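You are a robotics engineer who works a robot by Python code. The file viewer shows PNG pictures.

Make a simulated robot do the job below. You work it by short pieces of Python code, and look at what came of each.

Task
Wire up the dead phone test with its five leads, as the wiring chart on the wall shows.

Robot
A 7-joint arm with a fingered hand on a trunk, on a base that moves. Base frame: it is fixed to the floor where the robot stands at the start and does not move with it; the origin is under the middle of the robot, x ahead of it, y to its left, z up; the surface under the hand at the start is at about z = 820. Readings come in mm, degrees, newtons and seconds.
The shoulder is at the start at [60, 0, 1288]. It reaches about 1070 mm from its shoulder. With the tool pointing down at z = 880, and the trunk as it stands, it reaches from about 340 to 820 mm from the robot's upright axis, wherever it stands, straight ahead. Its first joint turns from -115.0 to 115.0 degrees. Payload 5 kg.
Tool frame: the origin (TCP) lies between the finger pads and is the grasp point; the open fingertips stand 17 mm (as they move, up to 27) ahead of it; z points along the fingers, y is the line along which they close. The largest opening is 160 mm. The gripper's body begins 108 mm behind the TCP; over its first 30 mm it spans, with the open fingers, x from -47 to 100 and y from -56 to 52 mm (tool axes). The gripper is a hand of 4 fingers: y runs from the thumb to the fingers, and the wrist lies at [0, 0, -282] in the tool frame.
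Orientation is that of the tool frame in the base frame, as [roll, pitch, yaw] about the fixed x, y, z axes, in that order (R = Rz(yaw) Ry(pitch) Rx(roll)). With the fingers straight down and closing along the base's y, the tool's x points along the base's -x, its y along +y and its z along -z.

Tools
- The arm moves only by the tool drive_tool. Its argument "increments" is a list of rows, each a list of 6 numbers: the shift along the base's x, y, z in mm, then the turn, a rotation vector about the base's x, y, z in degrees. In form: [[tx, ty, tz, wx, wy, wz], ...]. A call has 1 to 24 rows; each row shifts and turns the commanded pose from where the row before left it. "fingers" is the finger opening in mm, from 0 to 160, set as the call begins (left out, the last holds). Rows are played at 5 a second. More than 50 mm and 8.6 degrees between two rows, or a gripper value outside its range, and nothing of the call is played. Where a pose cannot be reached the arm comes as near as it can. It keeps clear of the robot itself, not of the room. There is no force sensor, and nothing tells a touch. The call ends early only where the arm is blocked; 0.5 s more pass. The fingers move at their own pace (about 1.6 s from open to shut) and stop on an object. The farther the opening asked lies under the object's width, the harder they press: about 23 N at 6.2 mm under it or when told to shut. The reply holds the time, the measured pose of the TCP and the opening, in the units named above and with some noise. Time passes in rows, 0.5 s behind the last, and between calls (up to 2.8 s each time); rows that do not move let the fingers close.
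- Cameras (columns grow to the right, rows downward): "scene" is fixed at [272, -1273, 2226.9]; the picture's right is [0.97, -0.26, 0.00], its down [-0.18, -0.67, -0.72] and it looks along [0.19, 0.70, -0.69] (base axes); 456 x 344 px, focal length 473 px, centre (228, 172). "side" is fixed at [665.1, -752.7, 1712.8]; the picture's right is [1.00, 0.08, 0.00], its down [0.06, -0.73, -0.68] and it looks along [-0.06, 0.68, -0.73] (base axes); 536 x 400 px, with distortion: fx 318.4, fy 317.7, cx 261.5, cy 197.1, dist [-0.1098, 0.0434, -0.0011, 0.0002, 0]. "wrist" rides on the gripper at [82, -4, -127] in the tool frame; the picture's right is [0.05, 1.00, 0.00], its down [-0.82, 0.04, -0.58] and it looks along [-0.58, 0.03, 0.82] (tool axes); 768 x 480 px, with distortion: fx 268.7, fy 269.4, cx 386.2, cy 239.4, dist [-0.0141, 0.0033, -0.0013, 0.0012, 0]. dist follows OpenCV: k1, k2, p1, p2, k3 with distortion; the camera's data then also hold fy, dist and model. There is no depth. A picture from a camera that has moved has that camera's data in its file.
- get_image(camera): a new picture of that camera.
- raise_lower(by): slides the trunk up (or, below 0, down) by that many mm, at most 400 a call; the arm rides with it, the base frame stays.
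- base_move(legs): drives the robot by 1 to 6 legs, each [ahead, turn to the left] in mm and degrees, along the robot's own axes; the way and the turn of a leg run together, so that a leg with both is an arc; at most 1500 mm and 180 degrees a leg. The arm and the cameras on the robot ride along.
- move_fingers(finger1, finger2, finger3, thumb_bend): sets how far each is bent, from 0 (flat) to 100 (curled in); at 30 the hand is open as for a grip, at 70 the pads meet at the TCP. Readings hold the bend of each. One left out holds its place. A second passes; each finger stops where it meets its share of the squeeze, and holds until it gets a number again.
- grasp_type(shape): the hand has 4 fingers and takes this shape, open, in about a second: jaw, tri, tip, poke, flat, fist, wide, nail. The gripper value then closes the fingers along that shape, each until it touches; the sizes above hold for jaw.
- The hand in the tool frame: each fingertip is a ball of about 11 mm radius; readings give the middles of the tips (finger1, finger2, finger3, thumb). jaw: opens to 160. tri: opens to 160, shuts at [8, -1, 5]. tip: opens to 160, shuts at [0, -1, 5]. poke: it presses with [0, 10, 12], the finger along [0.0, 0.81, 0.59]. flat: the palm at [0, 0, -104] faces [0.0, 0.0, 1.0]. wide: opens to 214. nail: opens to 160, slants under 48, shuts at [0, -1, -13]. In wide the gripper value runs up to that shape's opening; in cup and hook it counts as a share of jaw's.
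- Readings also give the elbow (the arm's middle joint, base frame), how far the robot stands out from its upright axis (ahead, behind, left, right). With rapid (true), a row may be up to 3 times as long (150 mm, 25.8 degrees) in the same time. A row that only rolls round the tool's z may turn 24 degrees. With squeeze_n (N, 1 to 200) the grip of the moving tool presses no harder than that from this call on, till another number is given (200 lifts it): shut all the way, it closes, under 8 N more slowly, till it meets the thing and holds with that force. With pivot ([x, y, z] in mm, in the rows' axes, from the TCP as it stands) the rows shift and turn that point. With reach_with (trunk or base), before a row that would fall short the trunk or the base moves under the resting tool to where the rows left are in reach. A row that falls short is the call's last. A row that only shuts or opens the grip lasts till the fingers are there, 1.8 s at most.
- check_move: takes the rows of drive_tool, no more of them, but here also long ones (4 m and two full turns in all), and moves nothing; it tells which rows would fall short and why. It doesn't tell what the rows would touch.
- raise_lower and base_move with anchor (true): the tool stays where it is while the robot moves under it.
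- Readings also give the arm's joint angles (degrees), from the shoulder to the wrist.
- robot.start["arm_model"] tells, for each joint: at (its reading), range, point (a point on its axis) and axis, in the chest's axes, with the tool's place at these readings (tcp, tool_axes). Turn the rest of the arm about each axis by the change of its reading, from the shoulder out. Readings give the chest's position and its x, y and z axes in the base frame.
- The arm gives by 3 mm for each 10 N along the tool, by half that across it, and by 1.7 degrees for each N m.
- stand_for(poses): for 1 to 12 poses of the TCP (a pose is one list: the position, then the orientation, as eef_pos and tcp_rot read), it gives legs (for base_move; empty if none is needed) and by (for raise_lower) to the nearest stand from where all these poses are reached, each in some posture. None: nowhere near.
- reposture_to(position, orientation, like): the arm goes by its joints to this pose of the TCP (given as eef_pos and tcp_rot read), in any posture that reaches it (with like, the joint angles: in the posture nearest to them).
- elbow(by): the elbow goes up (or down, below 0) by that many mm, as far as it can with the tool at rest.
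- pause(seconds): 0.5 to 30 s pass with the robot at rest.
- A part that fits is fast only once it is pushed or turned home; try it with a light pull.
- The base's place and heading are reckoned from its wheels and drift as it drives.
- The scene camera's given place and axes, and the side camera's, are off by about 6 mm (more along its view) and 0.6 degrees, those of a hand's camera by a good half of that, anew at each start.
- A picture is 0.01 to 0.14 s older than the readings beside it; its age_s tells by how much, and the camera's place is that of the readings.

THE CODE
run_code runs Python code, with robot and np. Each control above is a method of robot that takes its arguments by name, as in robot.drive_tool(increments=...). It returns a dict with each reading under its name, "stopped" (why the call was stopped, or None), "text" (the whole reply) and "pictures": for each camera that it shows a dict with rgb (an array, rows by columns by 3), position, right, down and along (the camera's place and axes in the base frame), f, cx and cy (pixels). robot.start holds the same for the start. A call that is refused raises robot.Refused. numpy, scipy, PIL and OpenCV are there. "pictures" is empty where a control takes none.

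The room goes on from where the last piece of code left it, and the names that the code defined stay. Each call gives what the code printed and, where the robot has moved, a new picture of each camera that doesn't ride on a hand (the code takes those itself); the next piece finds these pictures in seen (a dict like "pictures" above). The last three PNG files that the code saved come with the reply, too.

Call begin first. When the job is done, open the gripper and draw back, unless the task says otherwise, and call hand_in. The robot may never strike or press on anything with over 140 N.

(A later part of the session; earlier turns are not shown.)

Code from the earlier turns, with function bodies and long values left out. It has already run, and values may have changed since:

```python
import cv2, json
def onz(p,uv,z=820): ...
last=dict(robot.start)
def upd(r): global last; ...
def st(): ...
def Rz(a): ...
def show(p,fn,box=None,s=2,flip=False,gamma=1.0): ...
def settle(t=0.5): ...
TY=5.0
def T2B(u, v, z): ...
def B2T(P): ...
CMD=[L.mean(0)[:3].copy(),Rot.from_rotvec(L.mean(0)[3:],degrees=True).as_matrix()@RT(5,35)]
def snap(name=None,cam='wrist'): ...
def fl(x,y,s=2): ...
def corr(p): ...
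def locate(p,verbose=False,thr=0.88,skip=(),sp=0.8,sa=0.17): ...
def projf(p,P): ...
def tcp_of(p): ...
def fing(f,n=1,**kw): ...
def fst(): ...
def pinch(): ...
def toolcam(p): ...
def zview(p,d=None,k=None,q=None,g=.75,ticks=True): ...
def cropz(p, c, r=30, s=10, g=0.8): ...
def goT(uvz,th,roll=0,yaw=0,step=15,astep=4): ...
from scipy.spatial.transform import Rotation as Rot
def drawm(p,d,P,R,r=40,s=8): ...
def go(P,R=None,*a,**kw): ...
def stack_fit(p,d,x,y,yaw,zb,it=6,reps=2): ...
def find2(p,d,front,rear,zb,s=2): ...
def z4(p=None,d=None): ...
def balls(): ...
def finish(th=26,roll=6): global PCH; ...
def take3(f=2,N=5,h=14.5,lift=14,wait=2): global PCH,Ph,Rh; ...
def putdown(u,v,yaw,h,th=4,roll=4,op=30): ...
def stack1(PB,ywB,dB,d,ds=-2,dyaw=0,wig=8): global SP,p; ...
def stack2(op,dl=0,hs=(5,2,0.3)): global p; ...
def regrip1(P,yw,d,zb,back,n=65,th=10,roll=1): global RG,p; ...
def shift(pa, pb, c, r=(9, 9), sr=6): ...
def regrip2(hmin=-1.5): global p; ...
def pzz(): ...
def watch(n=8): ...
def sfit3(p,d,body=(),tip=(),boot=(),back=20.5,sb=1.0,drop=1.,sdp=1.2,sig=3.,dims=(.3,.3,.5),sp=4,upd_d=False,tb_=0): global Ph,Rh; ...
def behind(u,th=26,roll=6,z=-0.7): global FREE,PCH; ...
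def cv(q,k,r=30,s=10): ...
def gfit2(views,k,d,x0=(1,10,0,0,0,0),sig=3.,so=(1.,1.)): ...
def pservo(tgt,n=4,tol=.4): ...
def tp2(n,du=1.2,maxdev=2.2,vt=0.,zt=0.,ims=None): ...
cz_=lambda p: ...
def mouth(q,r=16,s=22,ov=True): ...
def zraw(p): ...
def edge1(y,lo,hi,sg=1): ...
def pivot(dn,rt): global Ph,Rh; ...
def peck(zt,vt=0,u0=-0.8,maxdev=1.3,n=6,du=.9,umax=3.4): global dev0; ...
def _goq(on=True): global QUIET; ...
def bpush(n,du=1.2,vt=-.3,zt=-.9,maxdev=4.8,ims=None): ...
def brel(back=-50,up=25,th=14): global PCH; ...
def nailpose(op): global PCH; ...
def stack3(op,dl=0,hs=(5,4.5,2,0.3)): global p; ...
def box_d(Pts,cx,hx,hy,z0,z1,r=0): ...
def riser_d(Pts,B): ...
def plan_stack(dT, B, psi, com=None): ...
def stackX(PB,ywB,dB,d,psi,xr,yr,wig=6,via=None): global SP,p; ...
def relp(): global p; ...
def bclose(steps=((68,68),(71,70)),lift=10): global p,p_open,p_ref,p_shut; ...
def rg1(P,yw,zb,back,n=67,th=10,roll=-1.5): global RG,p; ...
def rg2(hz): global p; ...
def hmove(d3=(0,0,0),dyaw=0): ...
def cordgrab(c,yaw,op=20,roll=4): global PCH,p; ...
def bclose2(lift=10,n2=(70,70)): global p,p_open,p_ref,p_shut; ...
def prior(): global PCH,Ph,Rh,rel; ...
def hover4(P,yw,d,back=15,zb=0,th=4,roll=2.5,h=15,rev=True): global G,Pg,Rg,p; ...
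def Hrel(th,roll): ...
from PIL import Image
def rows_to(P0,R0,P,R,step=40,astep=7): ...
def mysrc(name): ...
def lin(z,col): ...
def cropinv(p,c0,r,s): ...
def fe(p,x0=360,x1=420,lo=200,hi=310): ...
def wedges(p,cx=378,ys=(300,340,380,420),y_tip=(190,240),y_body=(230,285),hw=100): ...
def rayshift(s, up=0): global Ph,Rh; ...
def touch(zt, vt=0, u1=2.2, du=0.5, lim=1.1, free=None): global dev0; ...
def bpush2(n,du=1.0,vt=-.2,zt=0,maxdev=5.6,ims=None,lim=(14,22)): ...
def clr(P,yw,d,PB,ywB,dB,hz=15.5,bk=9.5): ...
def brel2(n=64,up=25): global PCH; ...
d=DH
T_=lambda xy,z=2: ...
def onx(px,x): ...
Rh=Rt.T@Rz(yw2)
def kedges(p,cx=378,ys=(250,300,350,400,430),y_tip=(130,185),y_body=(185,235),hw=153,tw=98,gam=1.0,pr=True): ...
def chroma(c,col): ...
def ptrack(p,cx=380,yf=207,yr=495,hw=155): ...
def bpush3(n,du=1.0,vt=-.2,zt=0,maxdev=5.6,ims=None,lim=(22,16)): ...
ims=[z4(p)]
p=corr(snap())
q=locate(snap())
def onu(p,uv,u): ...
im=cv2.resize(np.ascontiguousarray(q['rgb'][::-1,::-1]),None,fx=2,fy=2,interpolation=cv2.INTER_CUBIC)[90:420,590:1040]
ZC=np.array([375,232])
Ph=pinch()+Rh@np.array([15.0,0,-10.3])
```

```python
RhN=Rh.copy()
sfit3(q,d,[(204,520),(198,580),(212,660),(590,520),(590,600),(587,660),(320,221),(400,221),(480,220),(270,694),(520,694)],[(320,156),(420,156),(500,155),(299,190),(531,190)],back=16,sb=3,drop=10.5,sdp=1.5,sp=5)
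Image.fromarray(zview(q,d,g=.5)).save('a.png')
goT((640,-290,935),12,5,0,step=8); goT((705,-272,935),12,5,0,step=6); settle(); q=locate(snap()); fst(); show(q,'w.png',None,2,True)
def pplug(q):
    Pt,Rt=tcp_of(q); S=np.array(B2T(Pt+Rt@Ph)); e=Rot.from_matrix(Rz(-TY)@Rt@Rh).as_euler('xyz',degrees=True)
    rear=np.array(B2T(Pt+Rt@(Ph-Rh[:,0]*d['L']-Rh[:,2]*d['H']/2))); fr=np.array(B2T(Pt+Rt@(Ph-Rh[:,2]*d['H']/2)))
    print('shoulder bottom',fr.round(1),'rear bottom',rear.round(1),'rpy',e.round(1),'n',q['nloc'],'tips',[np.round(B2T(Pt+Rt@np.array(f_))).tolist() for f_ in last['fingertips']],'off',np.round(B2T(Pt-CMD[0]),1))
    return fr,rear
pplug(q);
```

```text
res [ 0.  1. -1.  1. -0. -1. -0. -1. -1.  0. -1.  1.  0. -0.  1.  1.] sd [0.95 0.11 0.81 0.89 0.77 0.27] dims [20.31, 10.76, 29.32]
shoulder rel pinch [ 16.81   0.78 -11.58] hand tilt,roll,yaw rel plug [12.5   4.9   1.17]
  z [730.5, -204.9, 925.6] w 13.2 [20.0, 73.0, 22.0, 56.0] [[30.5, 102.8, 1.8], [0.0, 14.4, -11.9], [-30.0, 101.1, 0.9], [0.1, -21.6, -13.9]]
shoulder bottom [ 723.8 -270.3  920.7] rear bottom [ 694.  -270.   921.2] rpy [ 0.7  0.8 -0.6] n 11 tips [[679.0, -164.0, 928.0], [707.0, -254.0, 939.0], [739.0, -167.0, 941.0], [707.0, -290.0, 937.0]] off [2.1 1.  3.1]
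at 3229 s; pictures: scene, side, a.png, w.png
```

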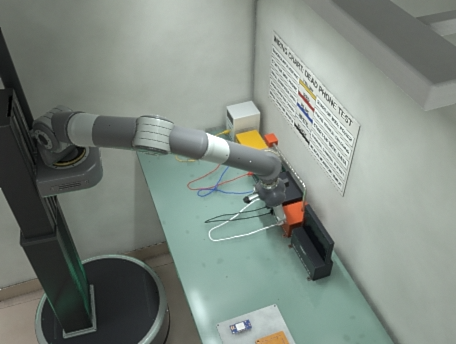

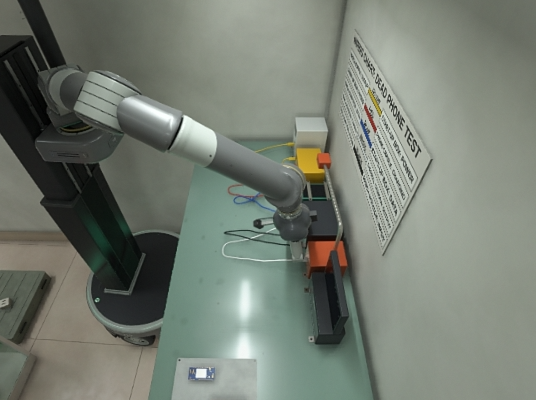

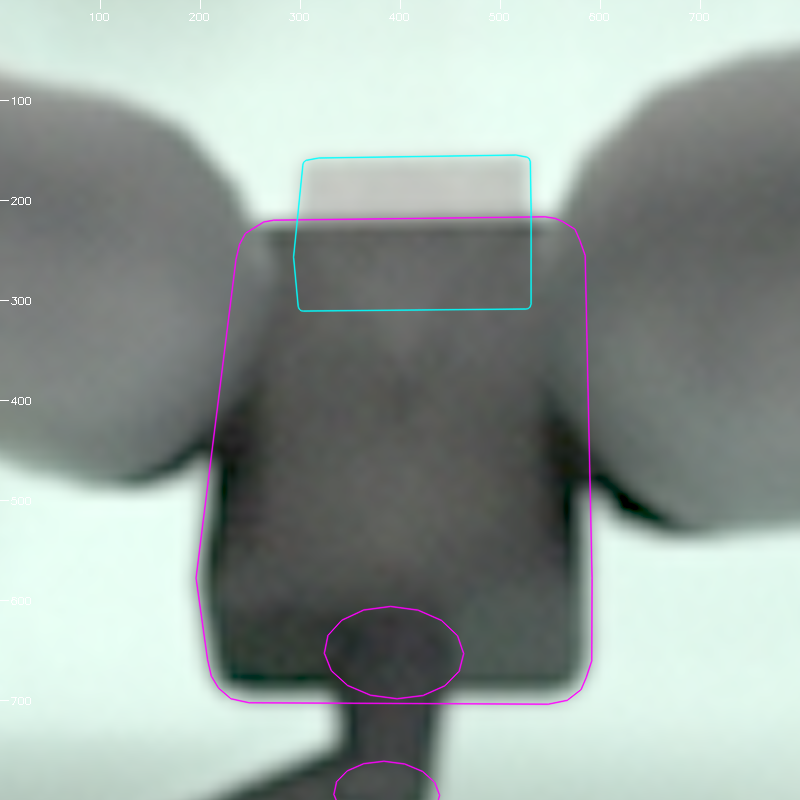

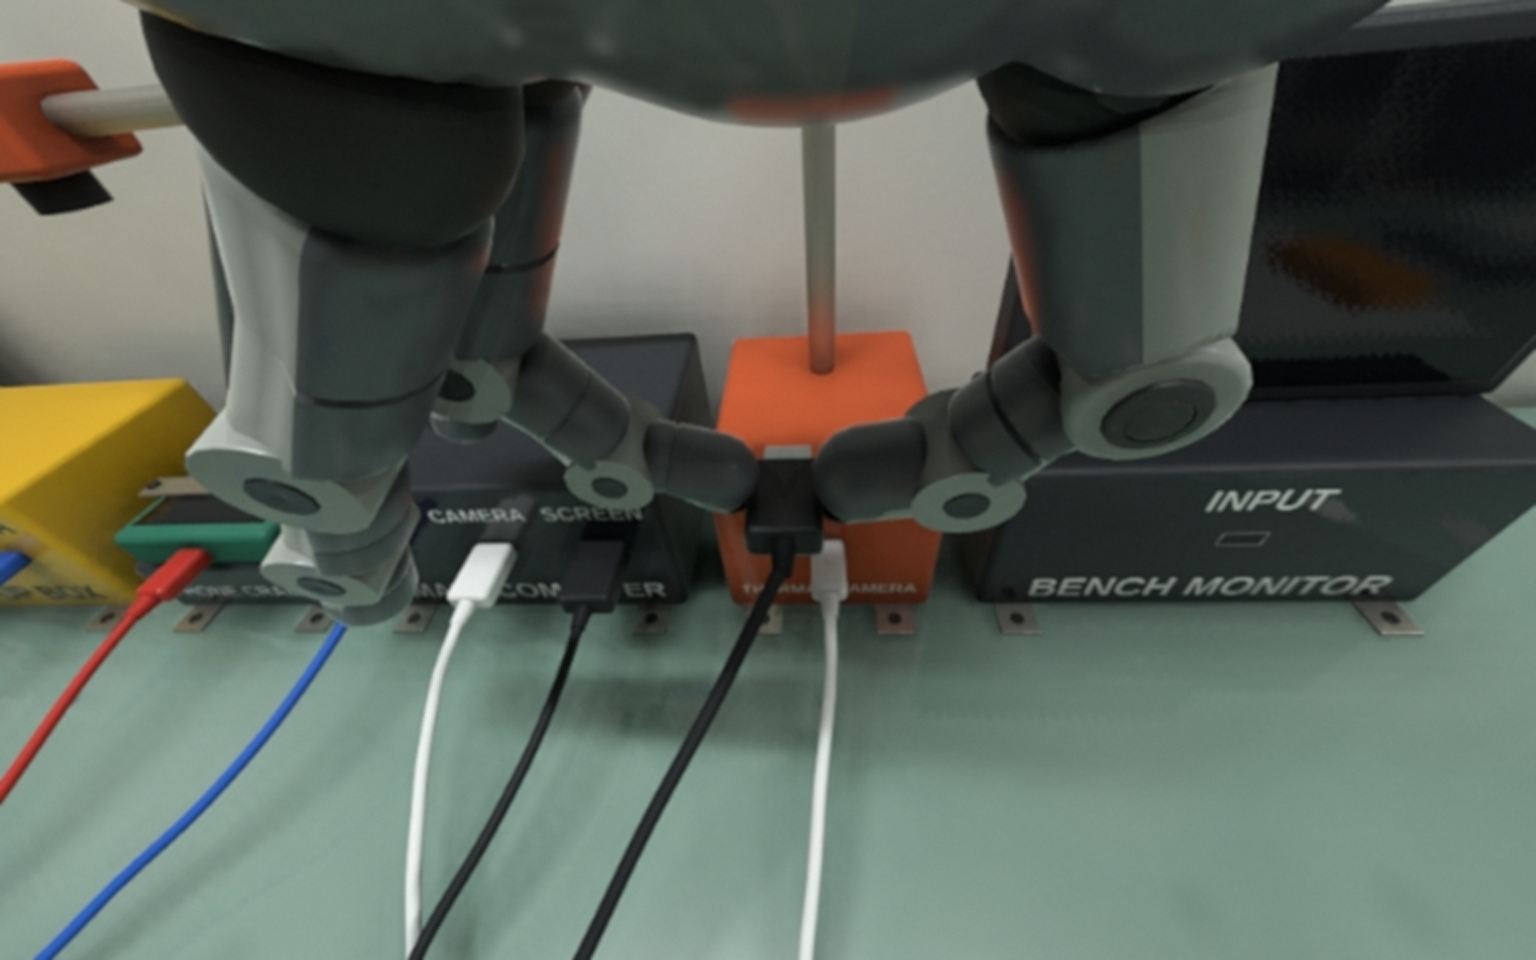

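```python
goT((740,-272,930),12,5,0,step=5); goT((763,-272,927),12,5,0,step=3); settle(); st()
goT((755.5,-272,920),12,4.5,0.5,step=2); settle(); q=locate(snap()); pplug(q); show(q,'w.png',None,2,True); Image.fromarray(zview(q,d,g=.7)).save('a.png')
```

```text
t 3233.4 pos [786.4, -198.3, 916.5] rot [174.4, 11.7, -175.8] w 12.6 J [38.7, 76.0, 42.9, 58.6, -56.6, 58.4, -112.2] elb [376.0, -216.6, 1357.8] chest [0.1, 0.1, 1292.6]
shoulder bottom [ 775.1 -270.   905.8] rear bottom [ 745.3 -269.9  906.3] rpy [ 0.3  1.  -0.1] n 11 tips [[731.0, -167.0, 912.0], [759.0, -254.0, 924.0], [789.0, -167.0, 924.0], [759.0, -290.0, 922.0]] off [2.9 1.4 3.1]
at 3235 s; pictures: scene, side, w.png, a.png
```

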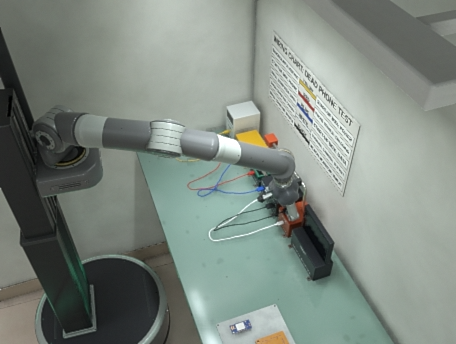

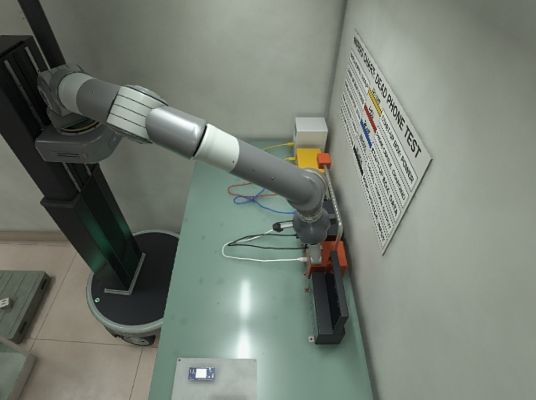

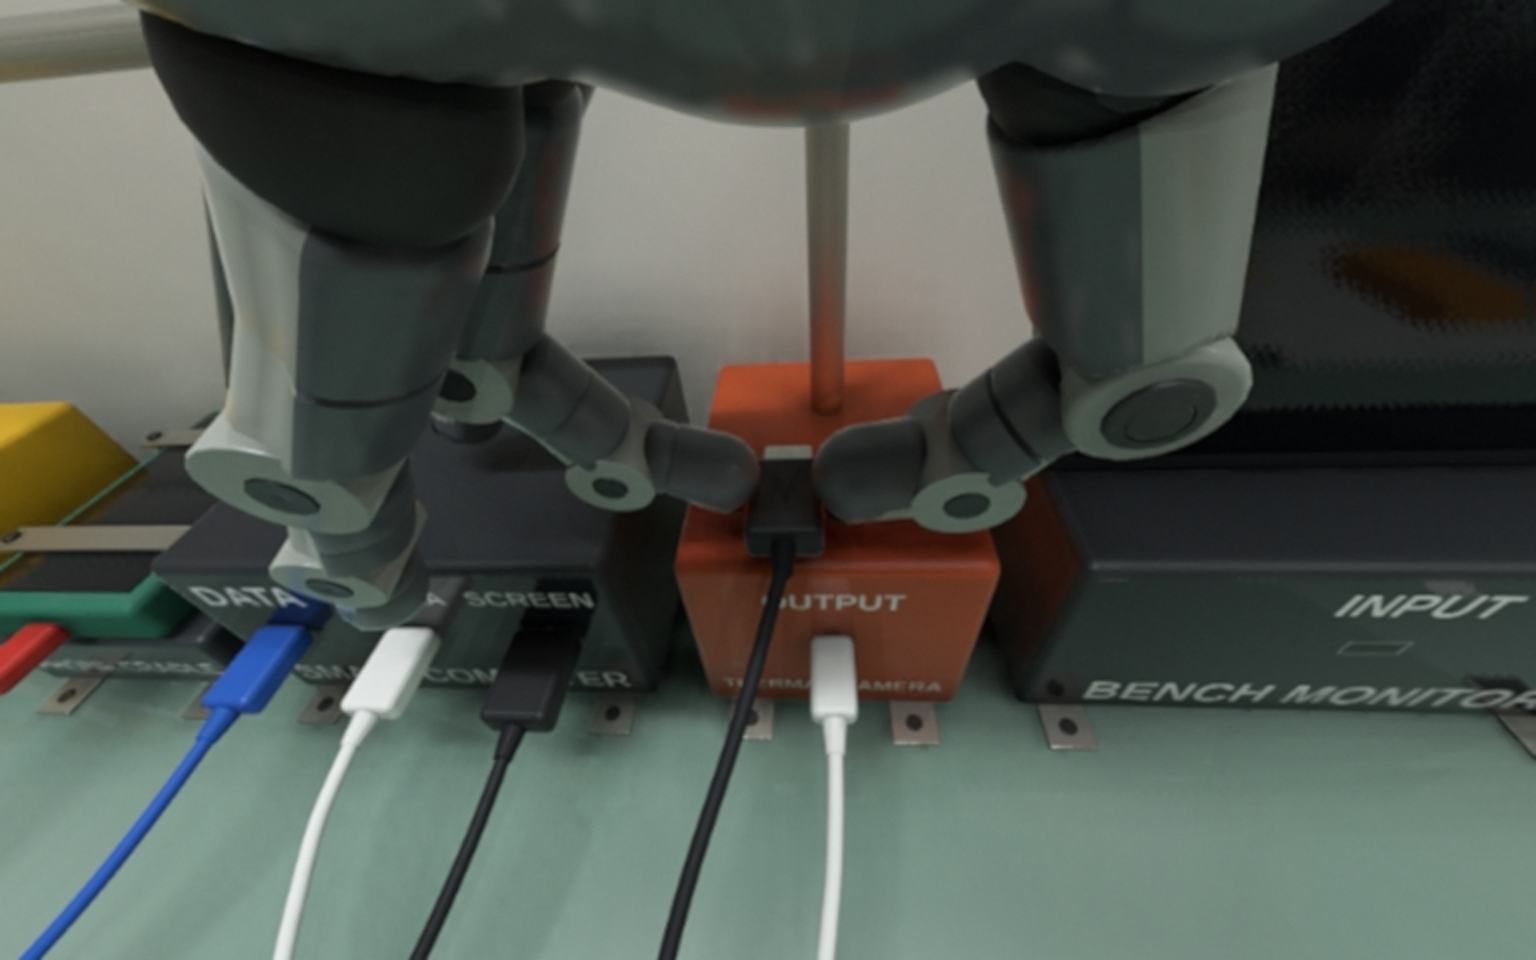

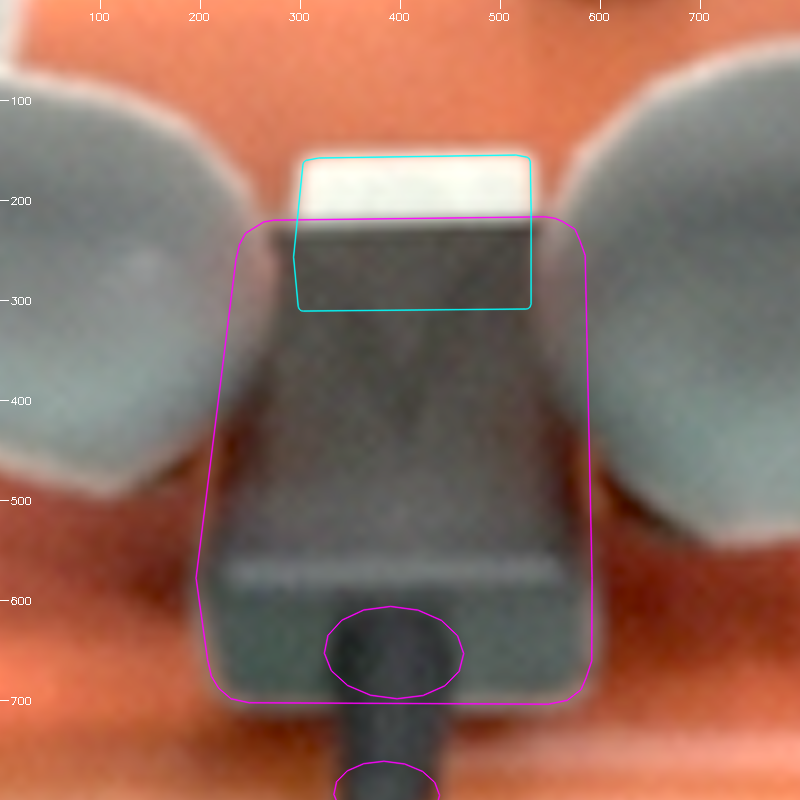

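```python
goT((755.0,-272,917),12,4.5,0.5,step=1); settle(); q=locate(snap()); fr,rear=pplug(q)
for i in range(3):
    e=(fr[2]+rear[2])/2-900.9
    if e<.4: break
    go(CMD[0]+T2B(np.clip(744.6-rear[0],-.7,.7),0,-min(e,1.5)),CMD[1],step=1); settle(); q=locate(snap()); fr,rear=pplug(q)
ims=[z4(q)]
fing(18,n=4); settle(); q=locate(snap()); ims.append(z4(q)); fst()
upd(robot.pause(seconds=3)); q=locate(snap()); ims.append(z4(q)); fst()
Image.fromarray(np.hstack(ims)).save('a.png'); show(q,'w.png',None,2,True)
```

```text
shoulder bottom [ 774.5 -270.   902.1] rear bottom [ 744.7 -269.9  902.6] rpy [ 0.3  1.  -0.1] n 11 tips [[730.0, -167.0, 908.0], [758.0, -254.0, 920.0], [788.0, -167.0, 920.0], [758.0, -290.0, 919.0]] off [2.8 1.4 2.5]
shoulder bottom [ 774.6 -270.2  901.5] rear bottom [ 744.9 -270.1  902. ] rpy [ 0.3  1.  -0.1] n 12 tips [[730.0, -167.0, 908.0], [758.0, -254.0, 919.0], [788.0, -167.0, 919.0], [758.0, -290.0, 918.0]] off [3.1 1.2 3.3]
shoulder bottom [ 774.  -269.9  901.4] rear bottom [ 744.2 -269.8  901.9] rpy [ 0.3  1.  -0.1] n 13 tips [[730.0, -167.0, 908.0], [757.0, -254.0, 919.0], [788.0, -167.0, 919.0], [758.0, -290.0, 918.0]] off [2.7 1.4 4. ]
shoulder bottom [ 774.1 -269.9  901.3] rear bottom [ 744.3 -269.9  901.7] rpy [ 0.2  0.9 -0.1] n 13 tips [[730.0, -167.0, 907.0], [757.0, -254.0, 919.0], [788.0, -167.0, 919.0], [758.0, -290.0, 918.0]] off [2.4 1.4 4.6]
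  z [781.6, -198.5, 904.1] w 18.8 [12.0, 71.0, 12.0, 56.0] [[30.2, 112.5, -4.8], [0.2, 19.0, -11.8], [-30.0, 113.4, -4.6], [0.5, -22.3, -13.9]]
  z [781.6, -198.5, 904.1] w 18.8 [12.0, 71.0, 12.0, 56.0] [[30.2, 112.5, -4.8], [0.2, 19.0, -11.8], [-30.0, 113.4, -4.6], [0.5, -22.3, -13.9]]
at 3245 s; pictures: scene, side, a.png, w.png
```

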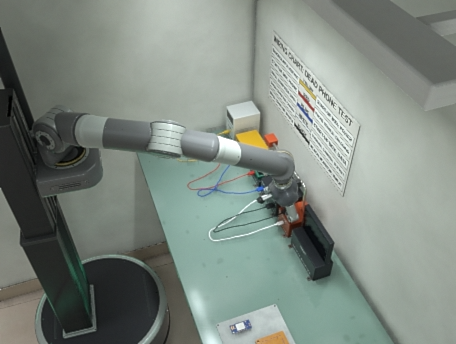

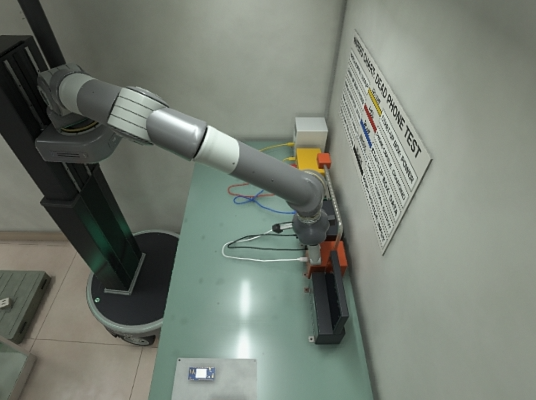

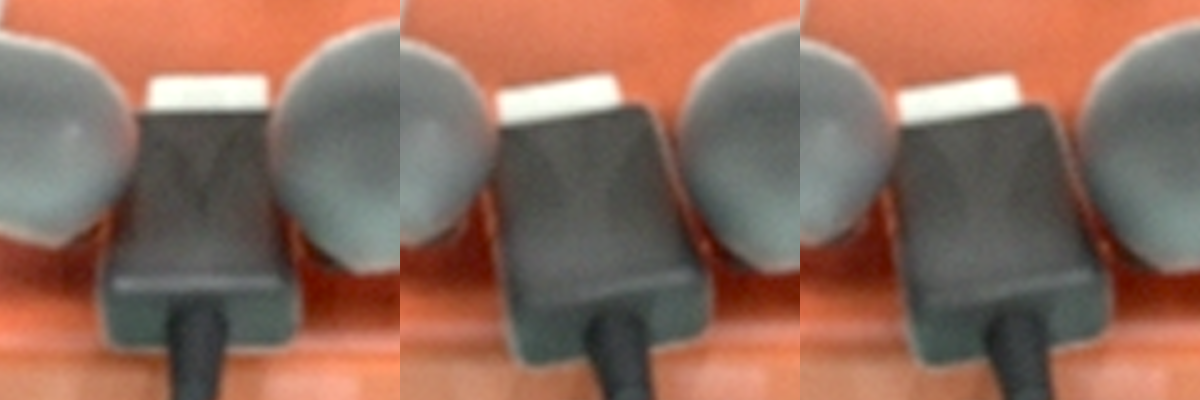

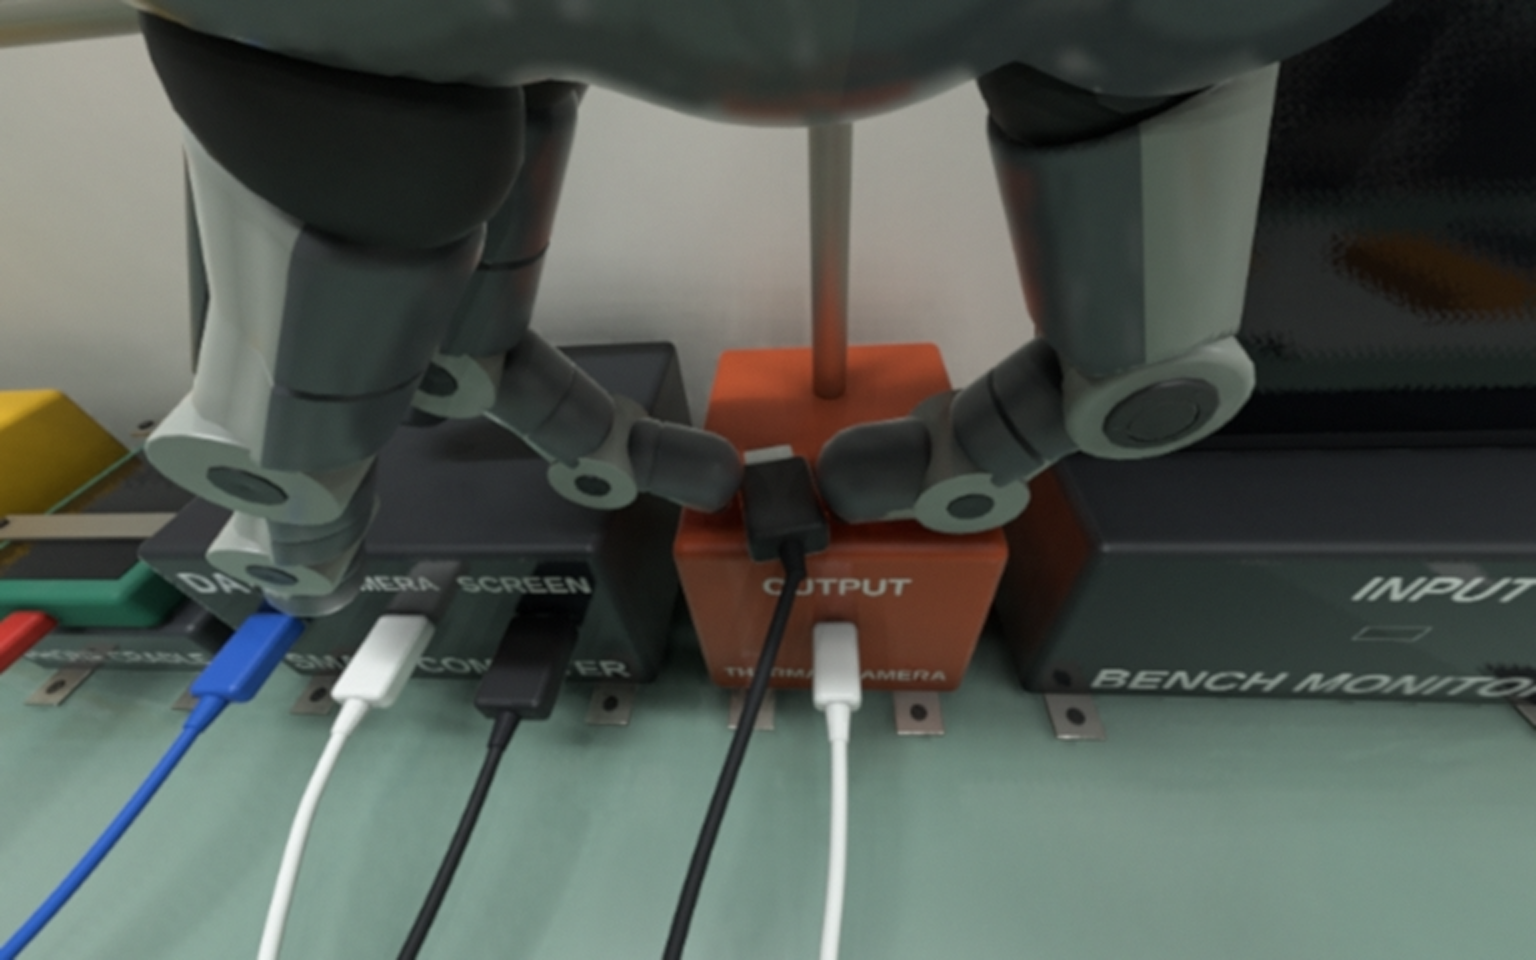

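```python
ims=[z4(q)]
go(CMD[0]+T2B(0,-1,2),CMD[1],step=1); settle(); q=locate(snap()); ims.append(z4(q))
fing(22.5,n=4); settle(); q=locate(snap()); ims.append(z4(q)); fst()
upd(robot.pause(seconds=3)); q=locate(snap()); ims.append(z4(q))
Image.fromarray(np.hstack(ims)).save('a.png')
```

```text
z [780.6, -200.4, 905.1] w 22.4 [3.0, 70.0, 3.0, 55.0] [[30.1, 122.6, -11.7], [-0.7, 21.2, -12.8], [-29.6, 122.7, -13.0], [0.5, -24.0, -14.3]]
at 3251 s; pictures: scene, side, a.png
```

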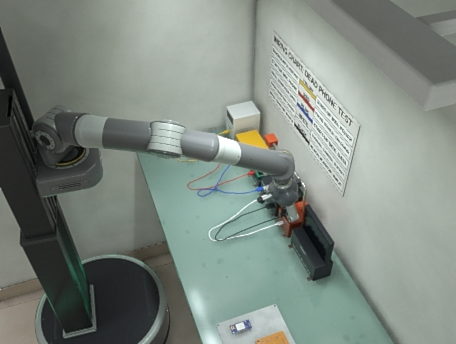

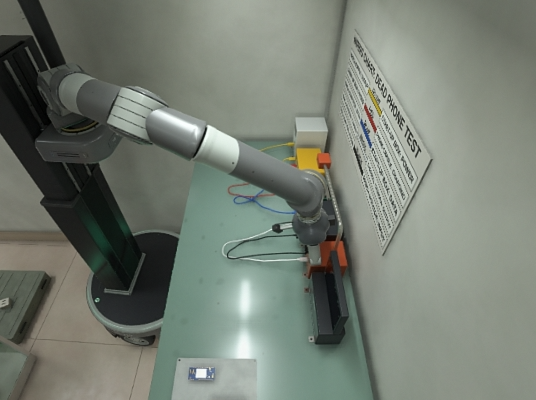

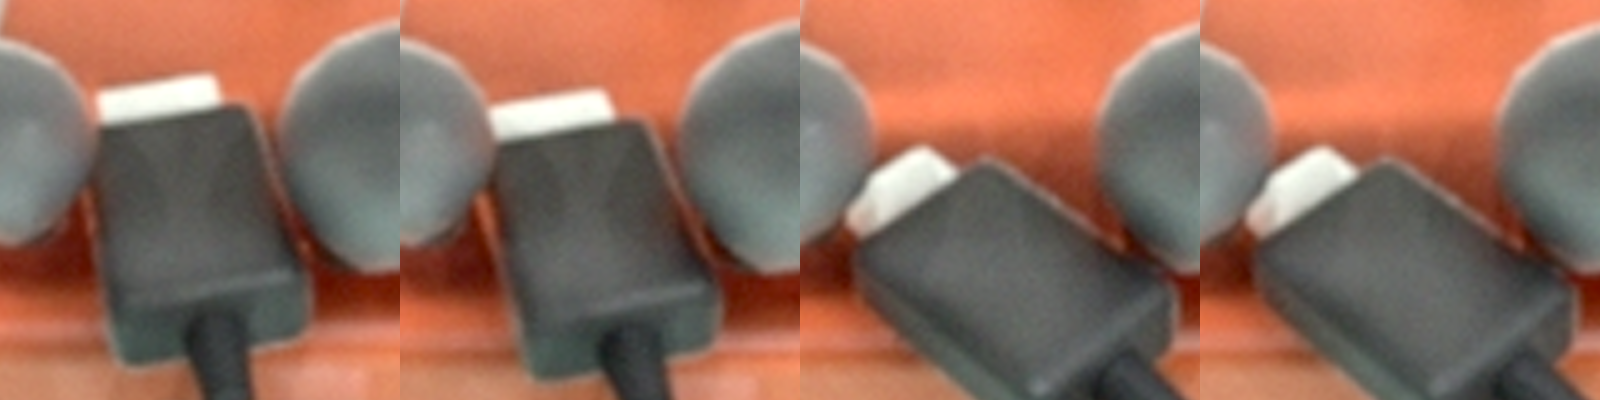

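```python
show(q,'w.png',None,2,True)
Pt,Rt=tcp_of(q); print([np.round(B2T(Pt+Rt@np.array(f_)),1).tolist() for f_ in last['fingertips']])
P,yw=find2(q,d,(764,491),(812,545),80); print(np.round(B2T(P),1),yw-TY)
Image.fromarray(np.hstack([drawm(q,d,P,Rz(yw),r=50,s=8),cropz(q,projf(q,P[None])[0],50,8,.7)[0]])).save('a.png')
```

```text
[[726.2, -146.3, 922.7], [757.9, -247.4, 920.8], [784.4, -146.4, 935.9], [757.2, -292.6, 917.9]]
click [ 782.1 -195.4  912.1] 39.3 len 23.1
plug [ 779.8  -194.51  906.4 ] yaw 48.2 e 5.4
[ 759.9 -261.7  906.4] 43.20097424144525
at 3251 s; pictures: w.png, a.png
```

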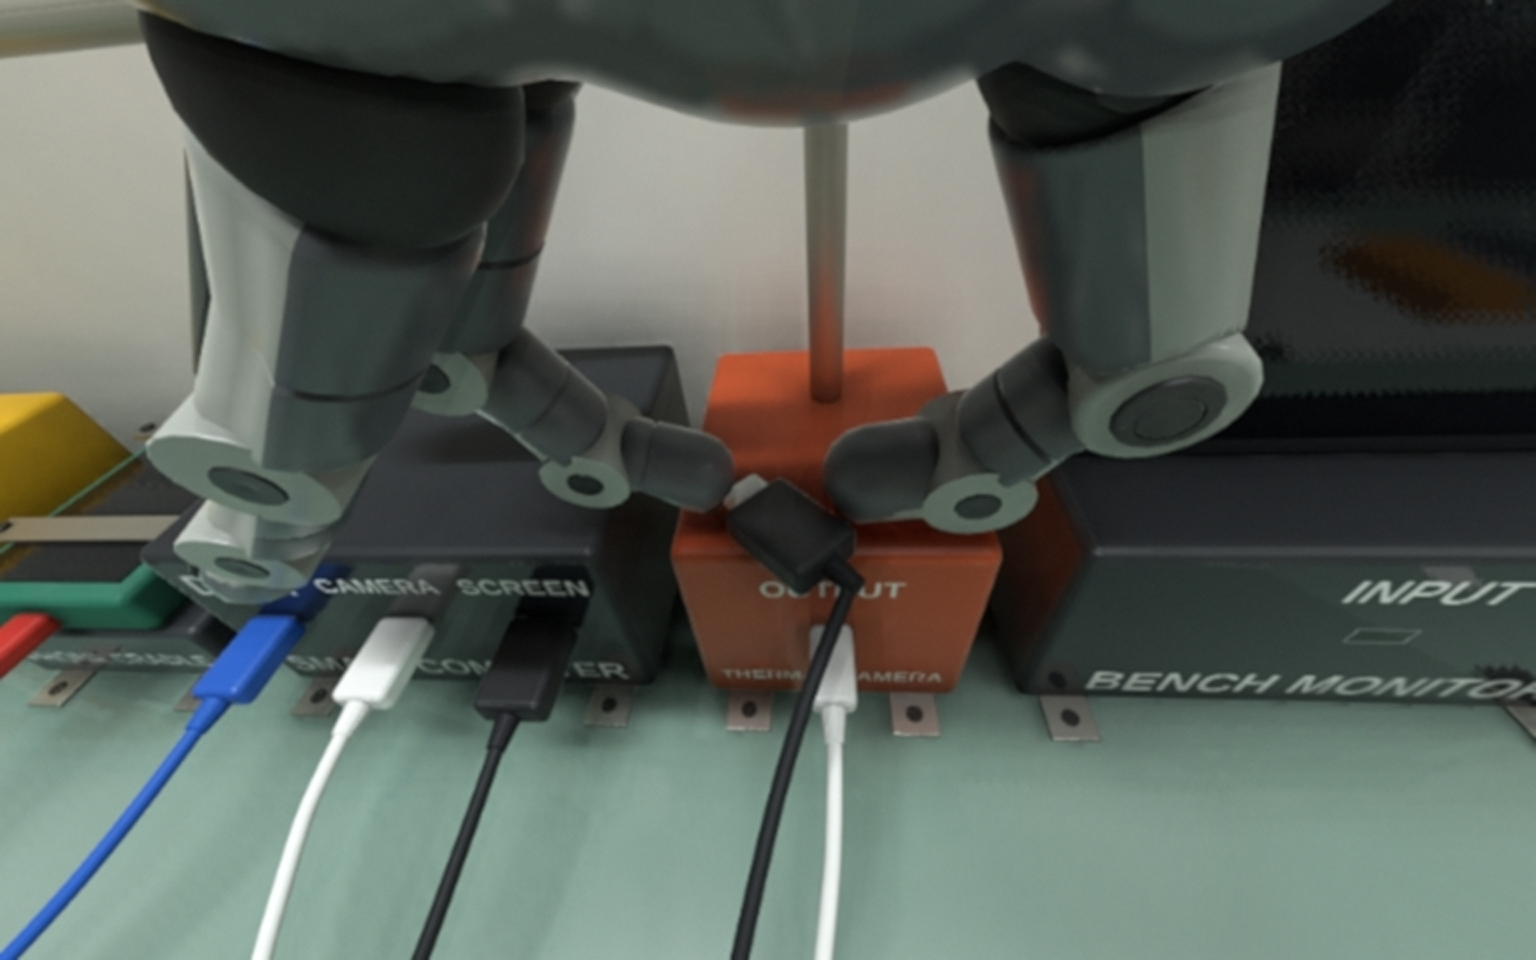

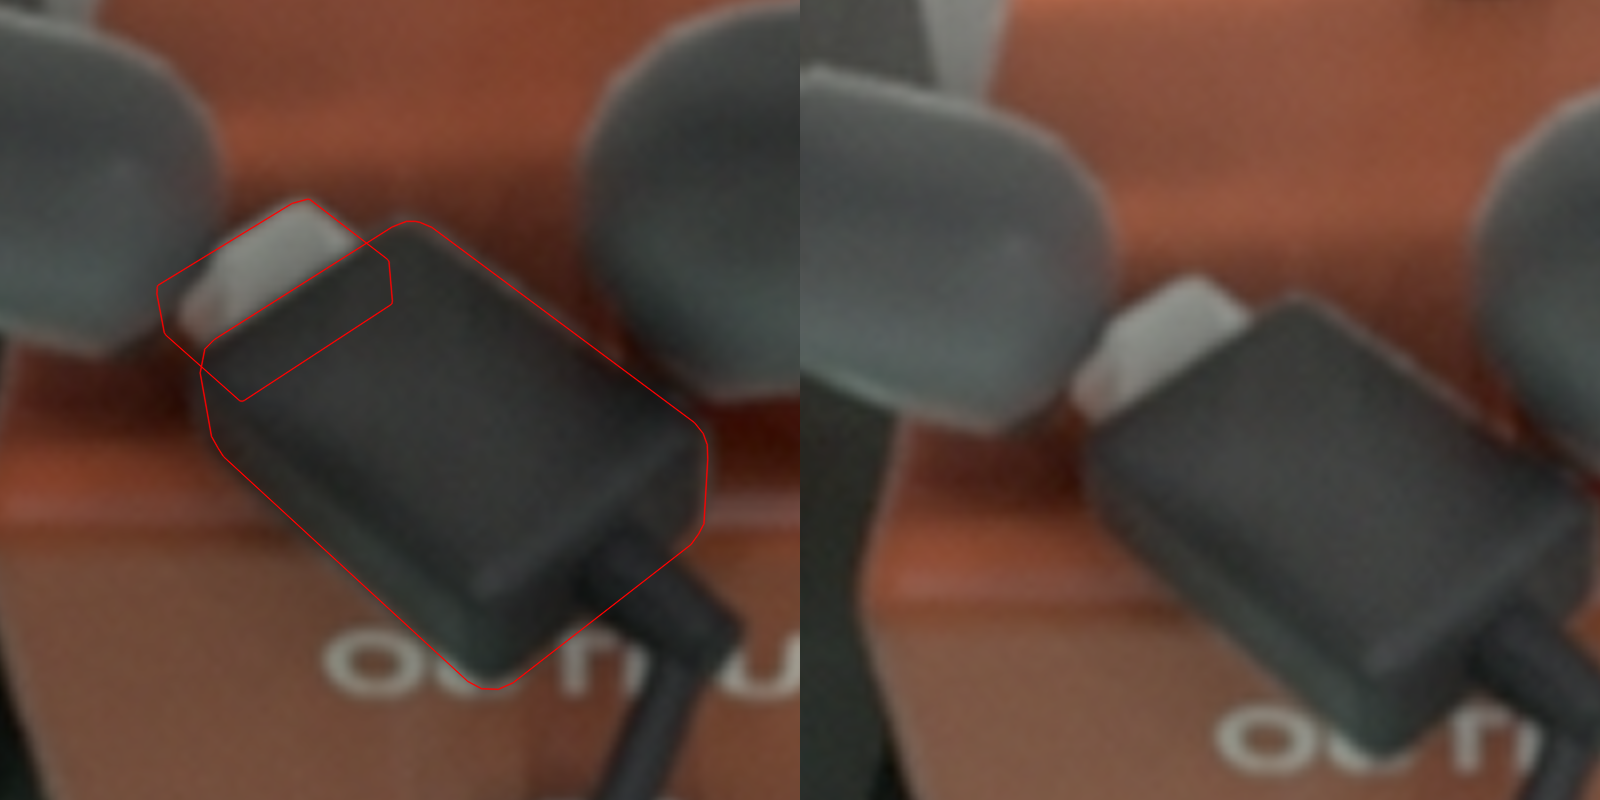

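```python
def ortho(p,c,z,r=35,s=7,g=.7):
    # plan view (table frame) of the plane at height z round c=(u,v)
    t=np.arange(-r*s,r*s)/s; V,U=np.meshgrid(c[1]-t,c[0]-t)
    W=np.stack([U,V,np.full_like(U,z)],-1).reshape(-1,3)@Rz(TY).T
    uv=projf(p,W).reshape(len(t),len(t),2).astype(np.float32)
    return (255*(np.clip(cv2.remap(p['rgb'].astype(np.float32),uv[...,0],uv[...,1],cv2.INTER_CUBIC),0,255)/255)**g).astype(np.uint8)
ims=[ortho(q,(752,-270),911,r=28)]; z0=tcp_of(q)[0][2]
for i in range(2):
    go(CMD[0]+T2B(0,0,1.0),CMD[1],step=.5); settle(); q=locate(snap()); ims.append(ortho(q,(752,-270),911,r=28))
    P2,yw2,e=stack_fit(q,d,P[0],P[1],yw,80); print('dz %.1f'%(tcp_of(q)[0][2]-z0),np.round(B2T(P2),1),round(yw2-TY,1),round(e,1))
    if tcp_of(q)[0][2]-z0>.8: break
Image.fromarray(np.hstack(ims)).save('a.png')
pt=toolcam(q)
for nm,px,x in [('thumb mid',(1168,408),15),('thumb dist',(980,506),12),('f2 dist',(586,484),12)]:
    a=onz(pt,fl(*px,2),0.); c=np.array(pt['position']); r_=a-c; print(nm,(c+r_*(x-c[0])/r_[0]).round(0))
print(robot.start['arm_model'])
```

```text
dz 0.9 [ 757.7 -262.1  906.4] 49.9 5.3
thumb mid [ 15. -67. -59.]
thumb dist [ 12. -48. -22.]
f2 dist [ 12.  44. -24.]
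{'at': [83.8, 12.5, 45.39, 106.96, -31.23, 76.1, -146.17], 'range': [[-112.0, 112.0], [-18.0, 155.0], [-147.0, 147.0], [2.0, 147.0], [-164.0, 164.0], [-164.0, 164.0], [-172.0, 172.0]], 'point': [[60.0, 0.0, -99.9], [60.0, 0.0, 0.1], [62.7, -24.9, 113.4], [99.9, -107.1, 371.8], [203.0, -187.1, 352.8], [401.1, -324.9, 237.8], [401.1, -325.0, 167.8]], 'axis': [[0.0, 0.0, -1.0], [0.9942, 0.108, 0.0], [0.0234, -0.2152, 0.9763], [0.6231, 0.7668, 0.1541], [0.741, -0.5157, -0.4301], [0.7196, 0.4814, -0.5004], [-0.0001, -0.0005, -1.0]], 'slides': [False, False, False, False, False, False, False], 'tcp': [401.1, -325.1, -43.9], 'tool_axes': [[-1.0, 0.0006, 0.0001], [0.0006, 1.0, -0.0005], [-0.0001, -0.0005, -1.0]]}
at 3252 s; pictures: scene, side, a.png
```

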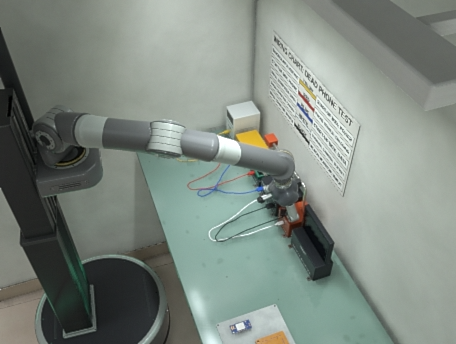

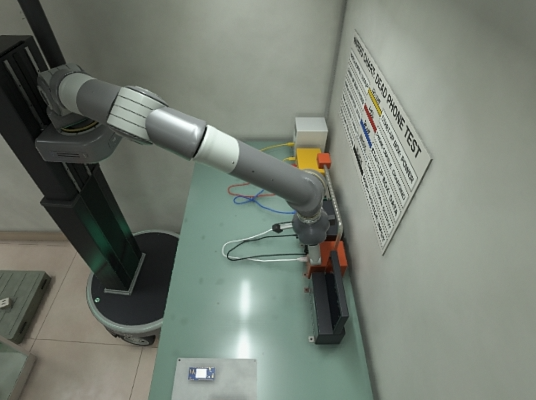

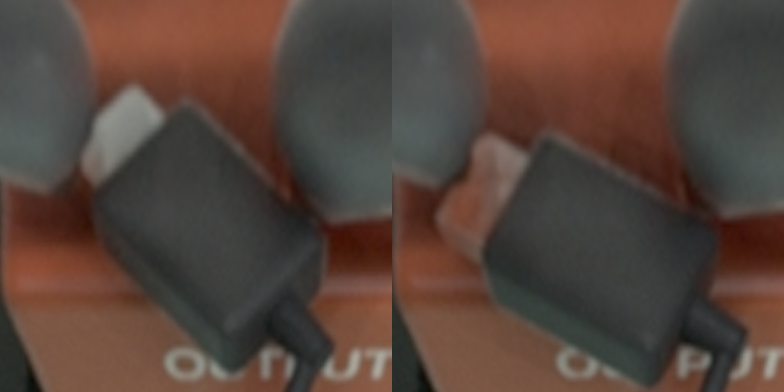

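```python
upd(robot.pause(seconds=2)); q=locate(snap())
Pg0=T2B(753.5,-260,906.4)
P,yw,e=stack_fit(q,d,Pg0[0],Pg0[1],TY+62,80,it=8,reps=3); print(np.round(B2T(P),1),yw-TY,e)
Pt,Rt=tcp_of(q); print([np.round(B2T(Pt+Rt@np.array(f_)),1).tolist() for f_ in last['fingertips']])
Image.fromarray(np.hstack([drawm(q,d,P,Rz(yw),r=50,s=8),cropz(q,projf(q,P[None])[0],50,8,.7)[0]])).save('a.png'); Image.fromarray(ortho(q,(748,-270),911,r=40,s=10)).save('b.png'); show(q,'w.png',None,2,True)
```

```text
[ 753.  -258.8  906.4] 59.70115393330164 4.896382483015307
[[725.9, -147.8, 923.6], [757.9, -247.5, 921.6], [783.8, -145.6, 937.5], [757.2, -292.6, 918.8]]
at 3254 s; pictures: scene, side, a.png, b.png, w.png
```

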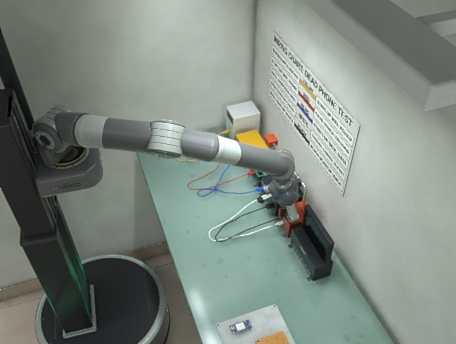

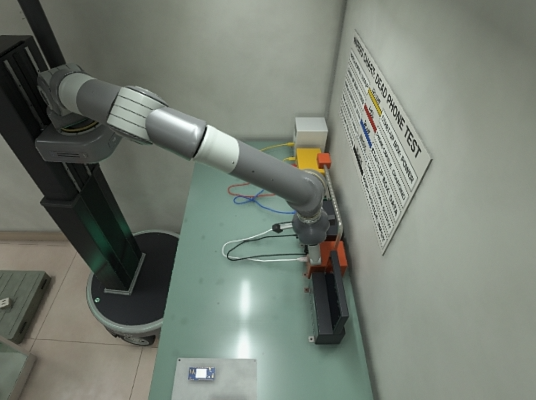

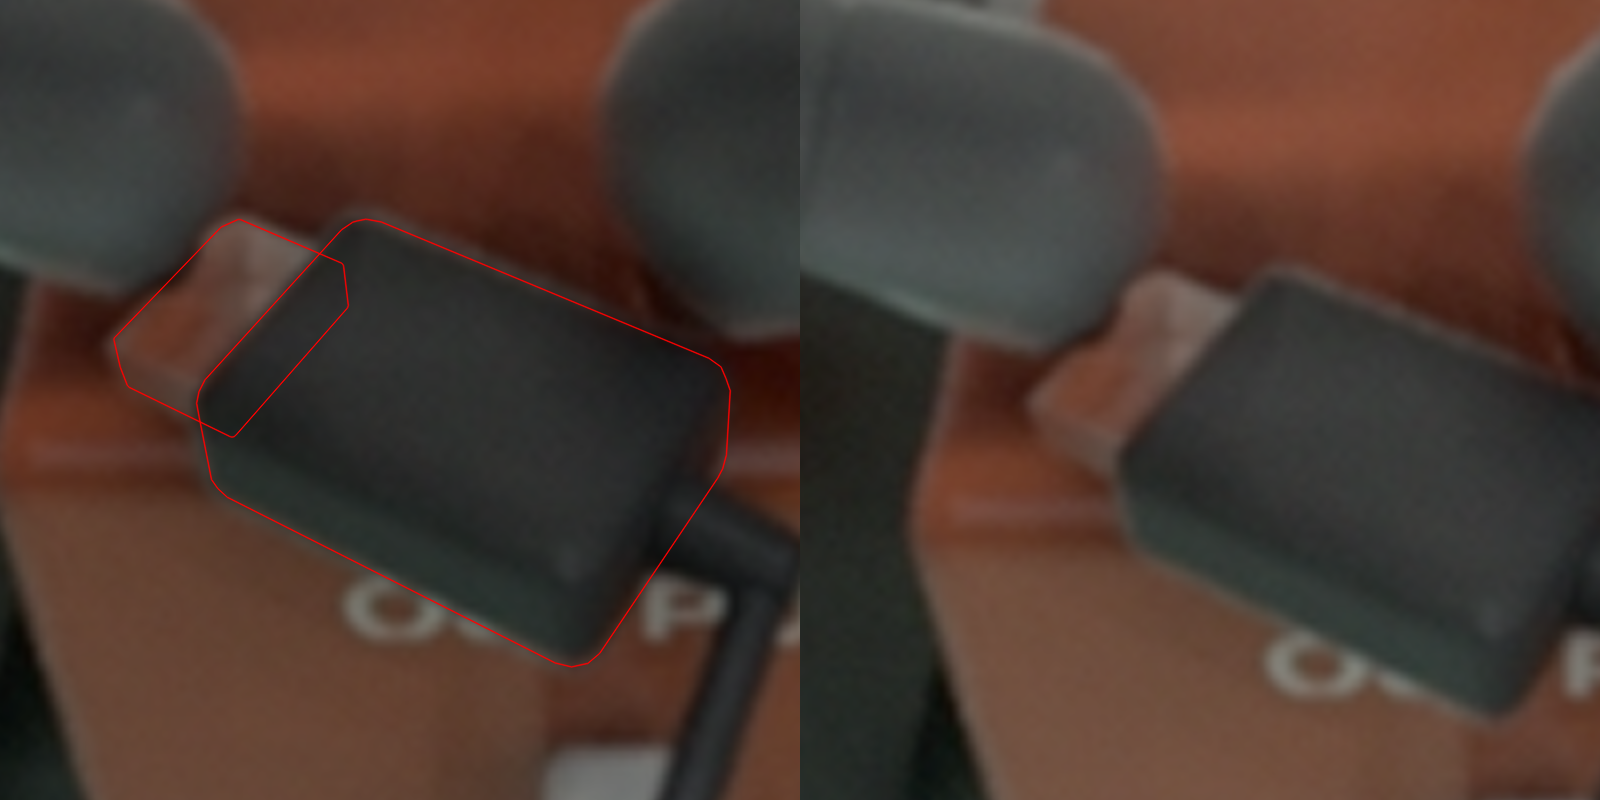

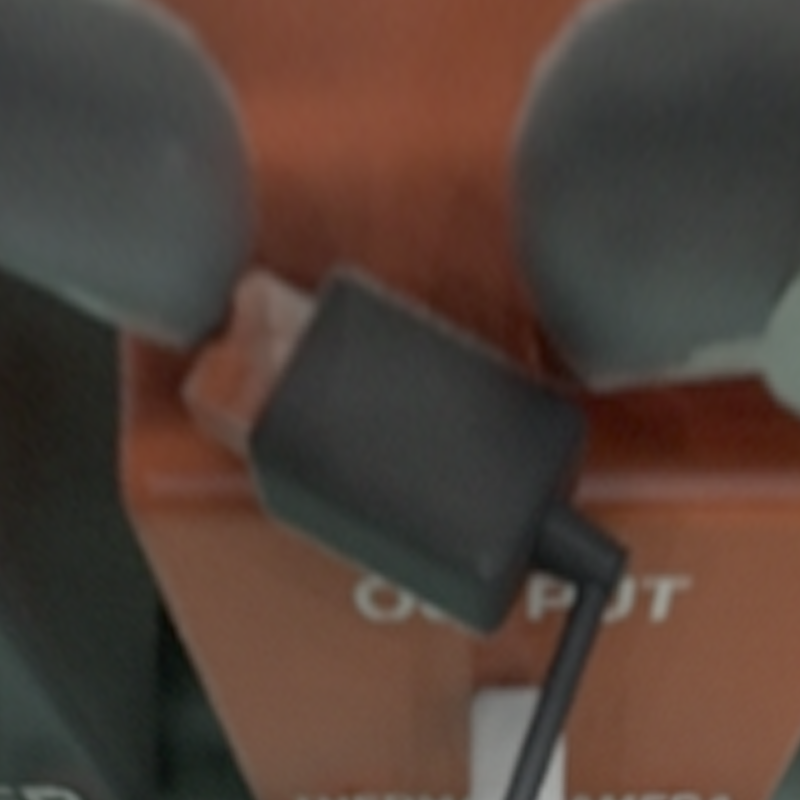

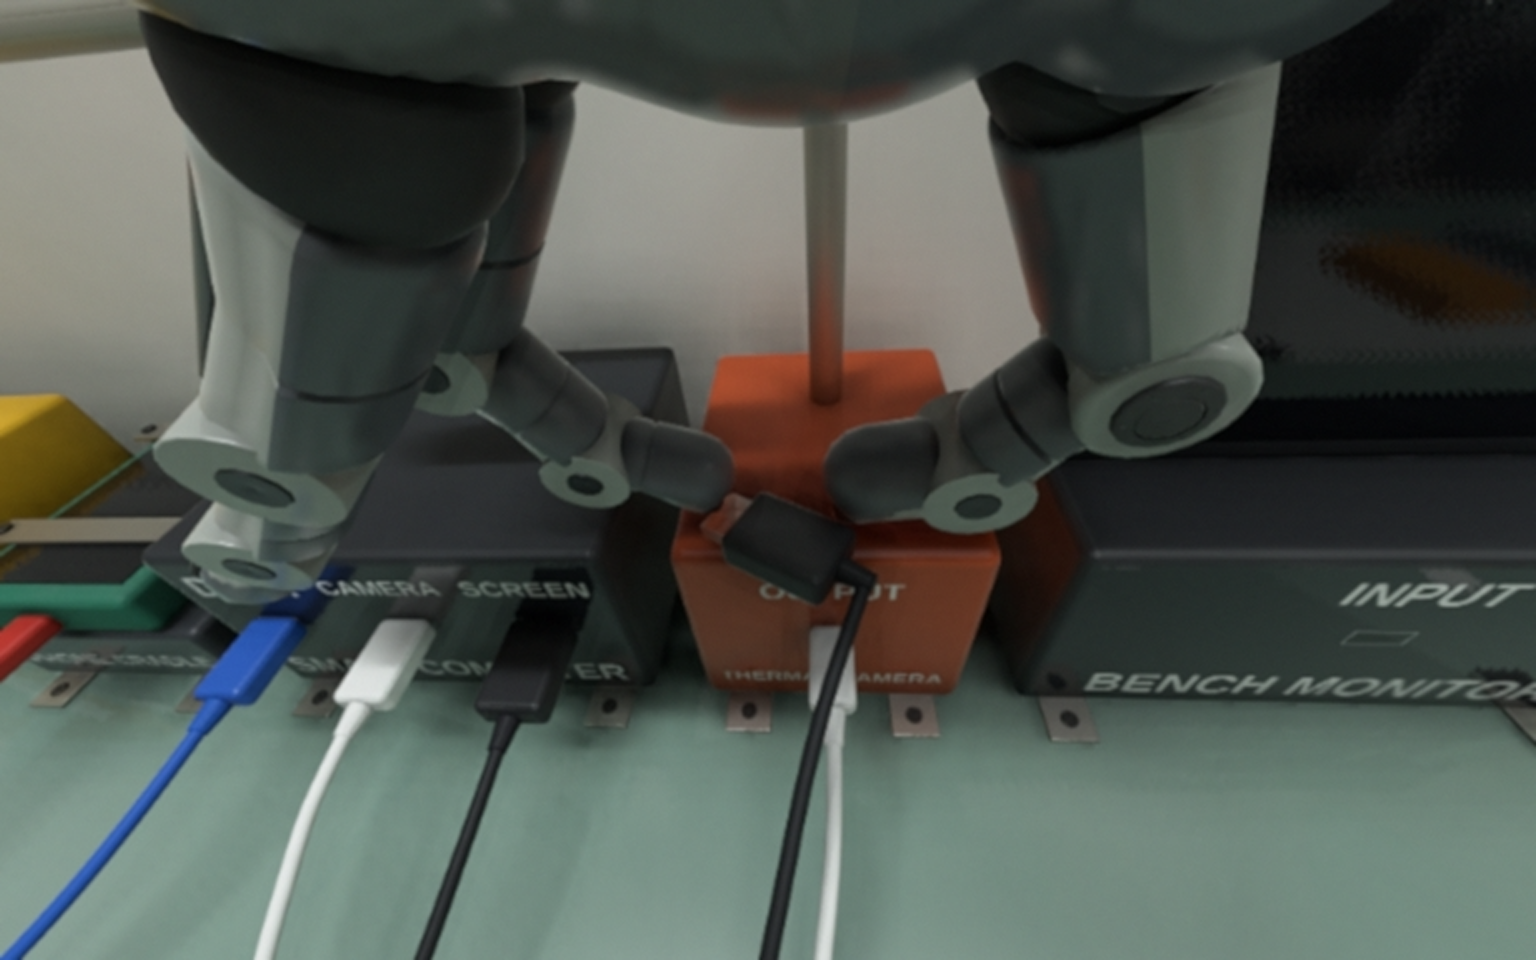

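```python
def tipsW():
    Pt,Rt=tcp_of(q); return [np.round(B2T(Pt+Rt@np.array(f_)),1).tolist() for f_ in last['fingertips']]
ims=[ortho(q,(745,-262),911,r=40,s=4)]
for n in (25,40,52,60):
    upd(robot.move_fingers(finger1=n)); q=locate(snap()); print(n,last['bend'],last['fingertips'][0],tipsW()); ims.append(ortho(q,(745,-262),911,r=40,s=4))
Image.fromarray(np.hstack(ims)).save('a.png'); show(q,'w.png',None,2,True)
```

```text
25 [13.0, 70.0, 2.0, 55.0] [30.0, 110.0, -2.8] [[728.4, -158.0, 913.7], [758.0, -247.4, 921.6], [783.9, -145.5, 937.4], [757.2, -292.6, 918.7]]
40 [16.0, 70.0, 2.0, 55.0] [30.3, 107.6, -1.8] [[728.4, -160.3, 912.5], [757.9, -247.4, 921.6], [783.8, -145.5, 937.4], [757.2, -292.6, 918.8]]
52 [20.0, 70.0, 2.0, 55.0] [29.0, 101.1, 2.6] [[730.6, -166.4, 907.8], [757.9, -247.4, 921.6], [783.8, -145.5, 937.3], [757.2, -292.6, 918.7]]
60 [30.0, 70.0, 2.0, 55.0] [30.2, 88.3, 9.1] [[730.9, -178.5, 900.1], [758.0, -247.4, 921.6], [783.8, -145.5, 937.3], [757.2, -292.6, 918.7]]
at 3260 s; pictures: scene, side, a.png, w.png
```

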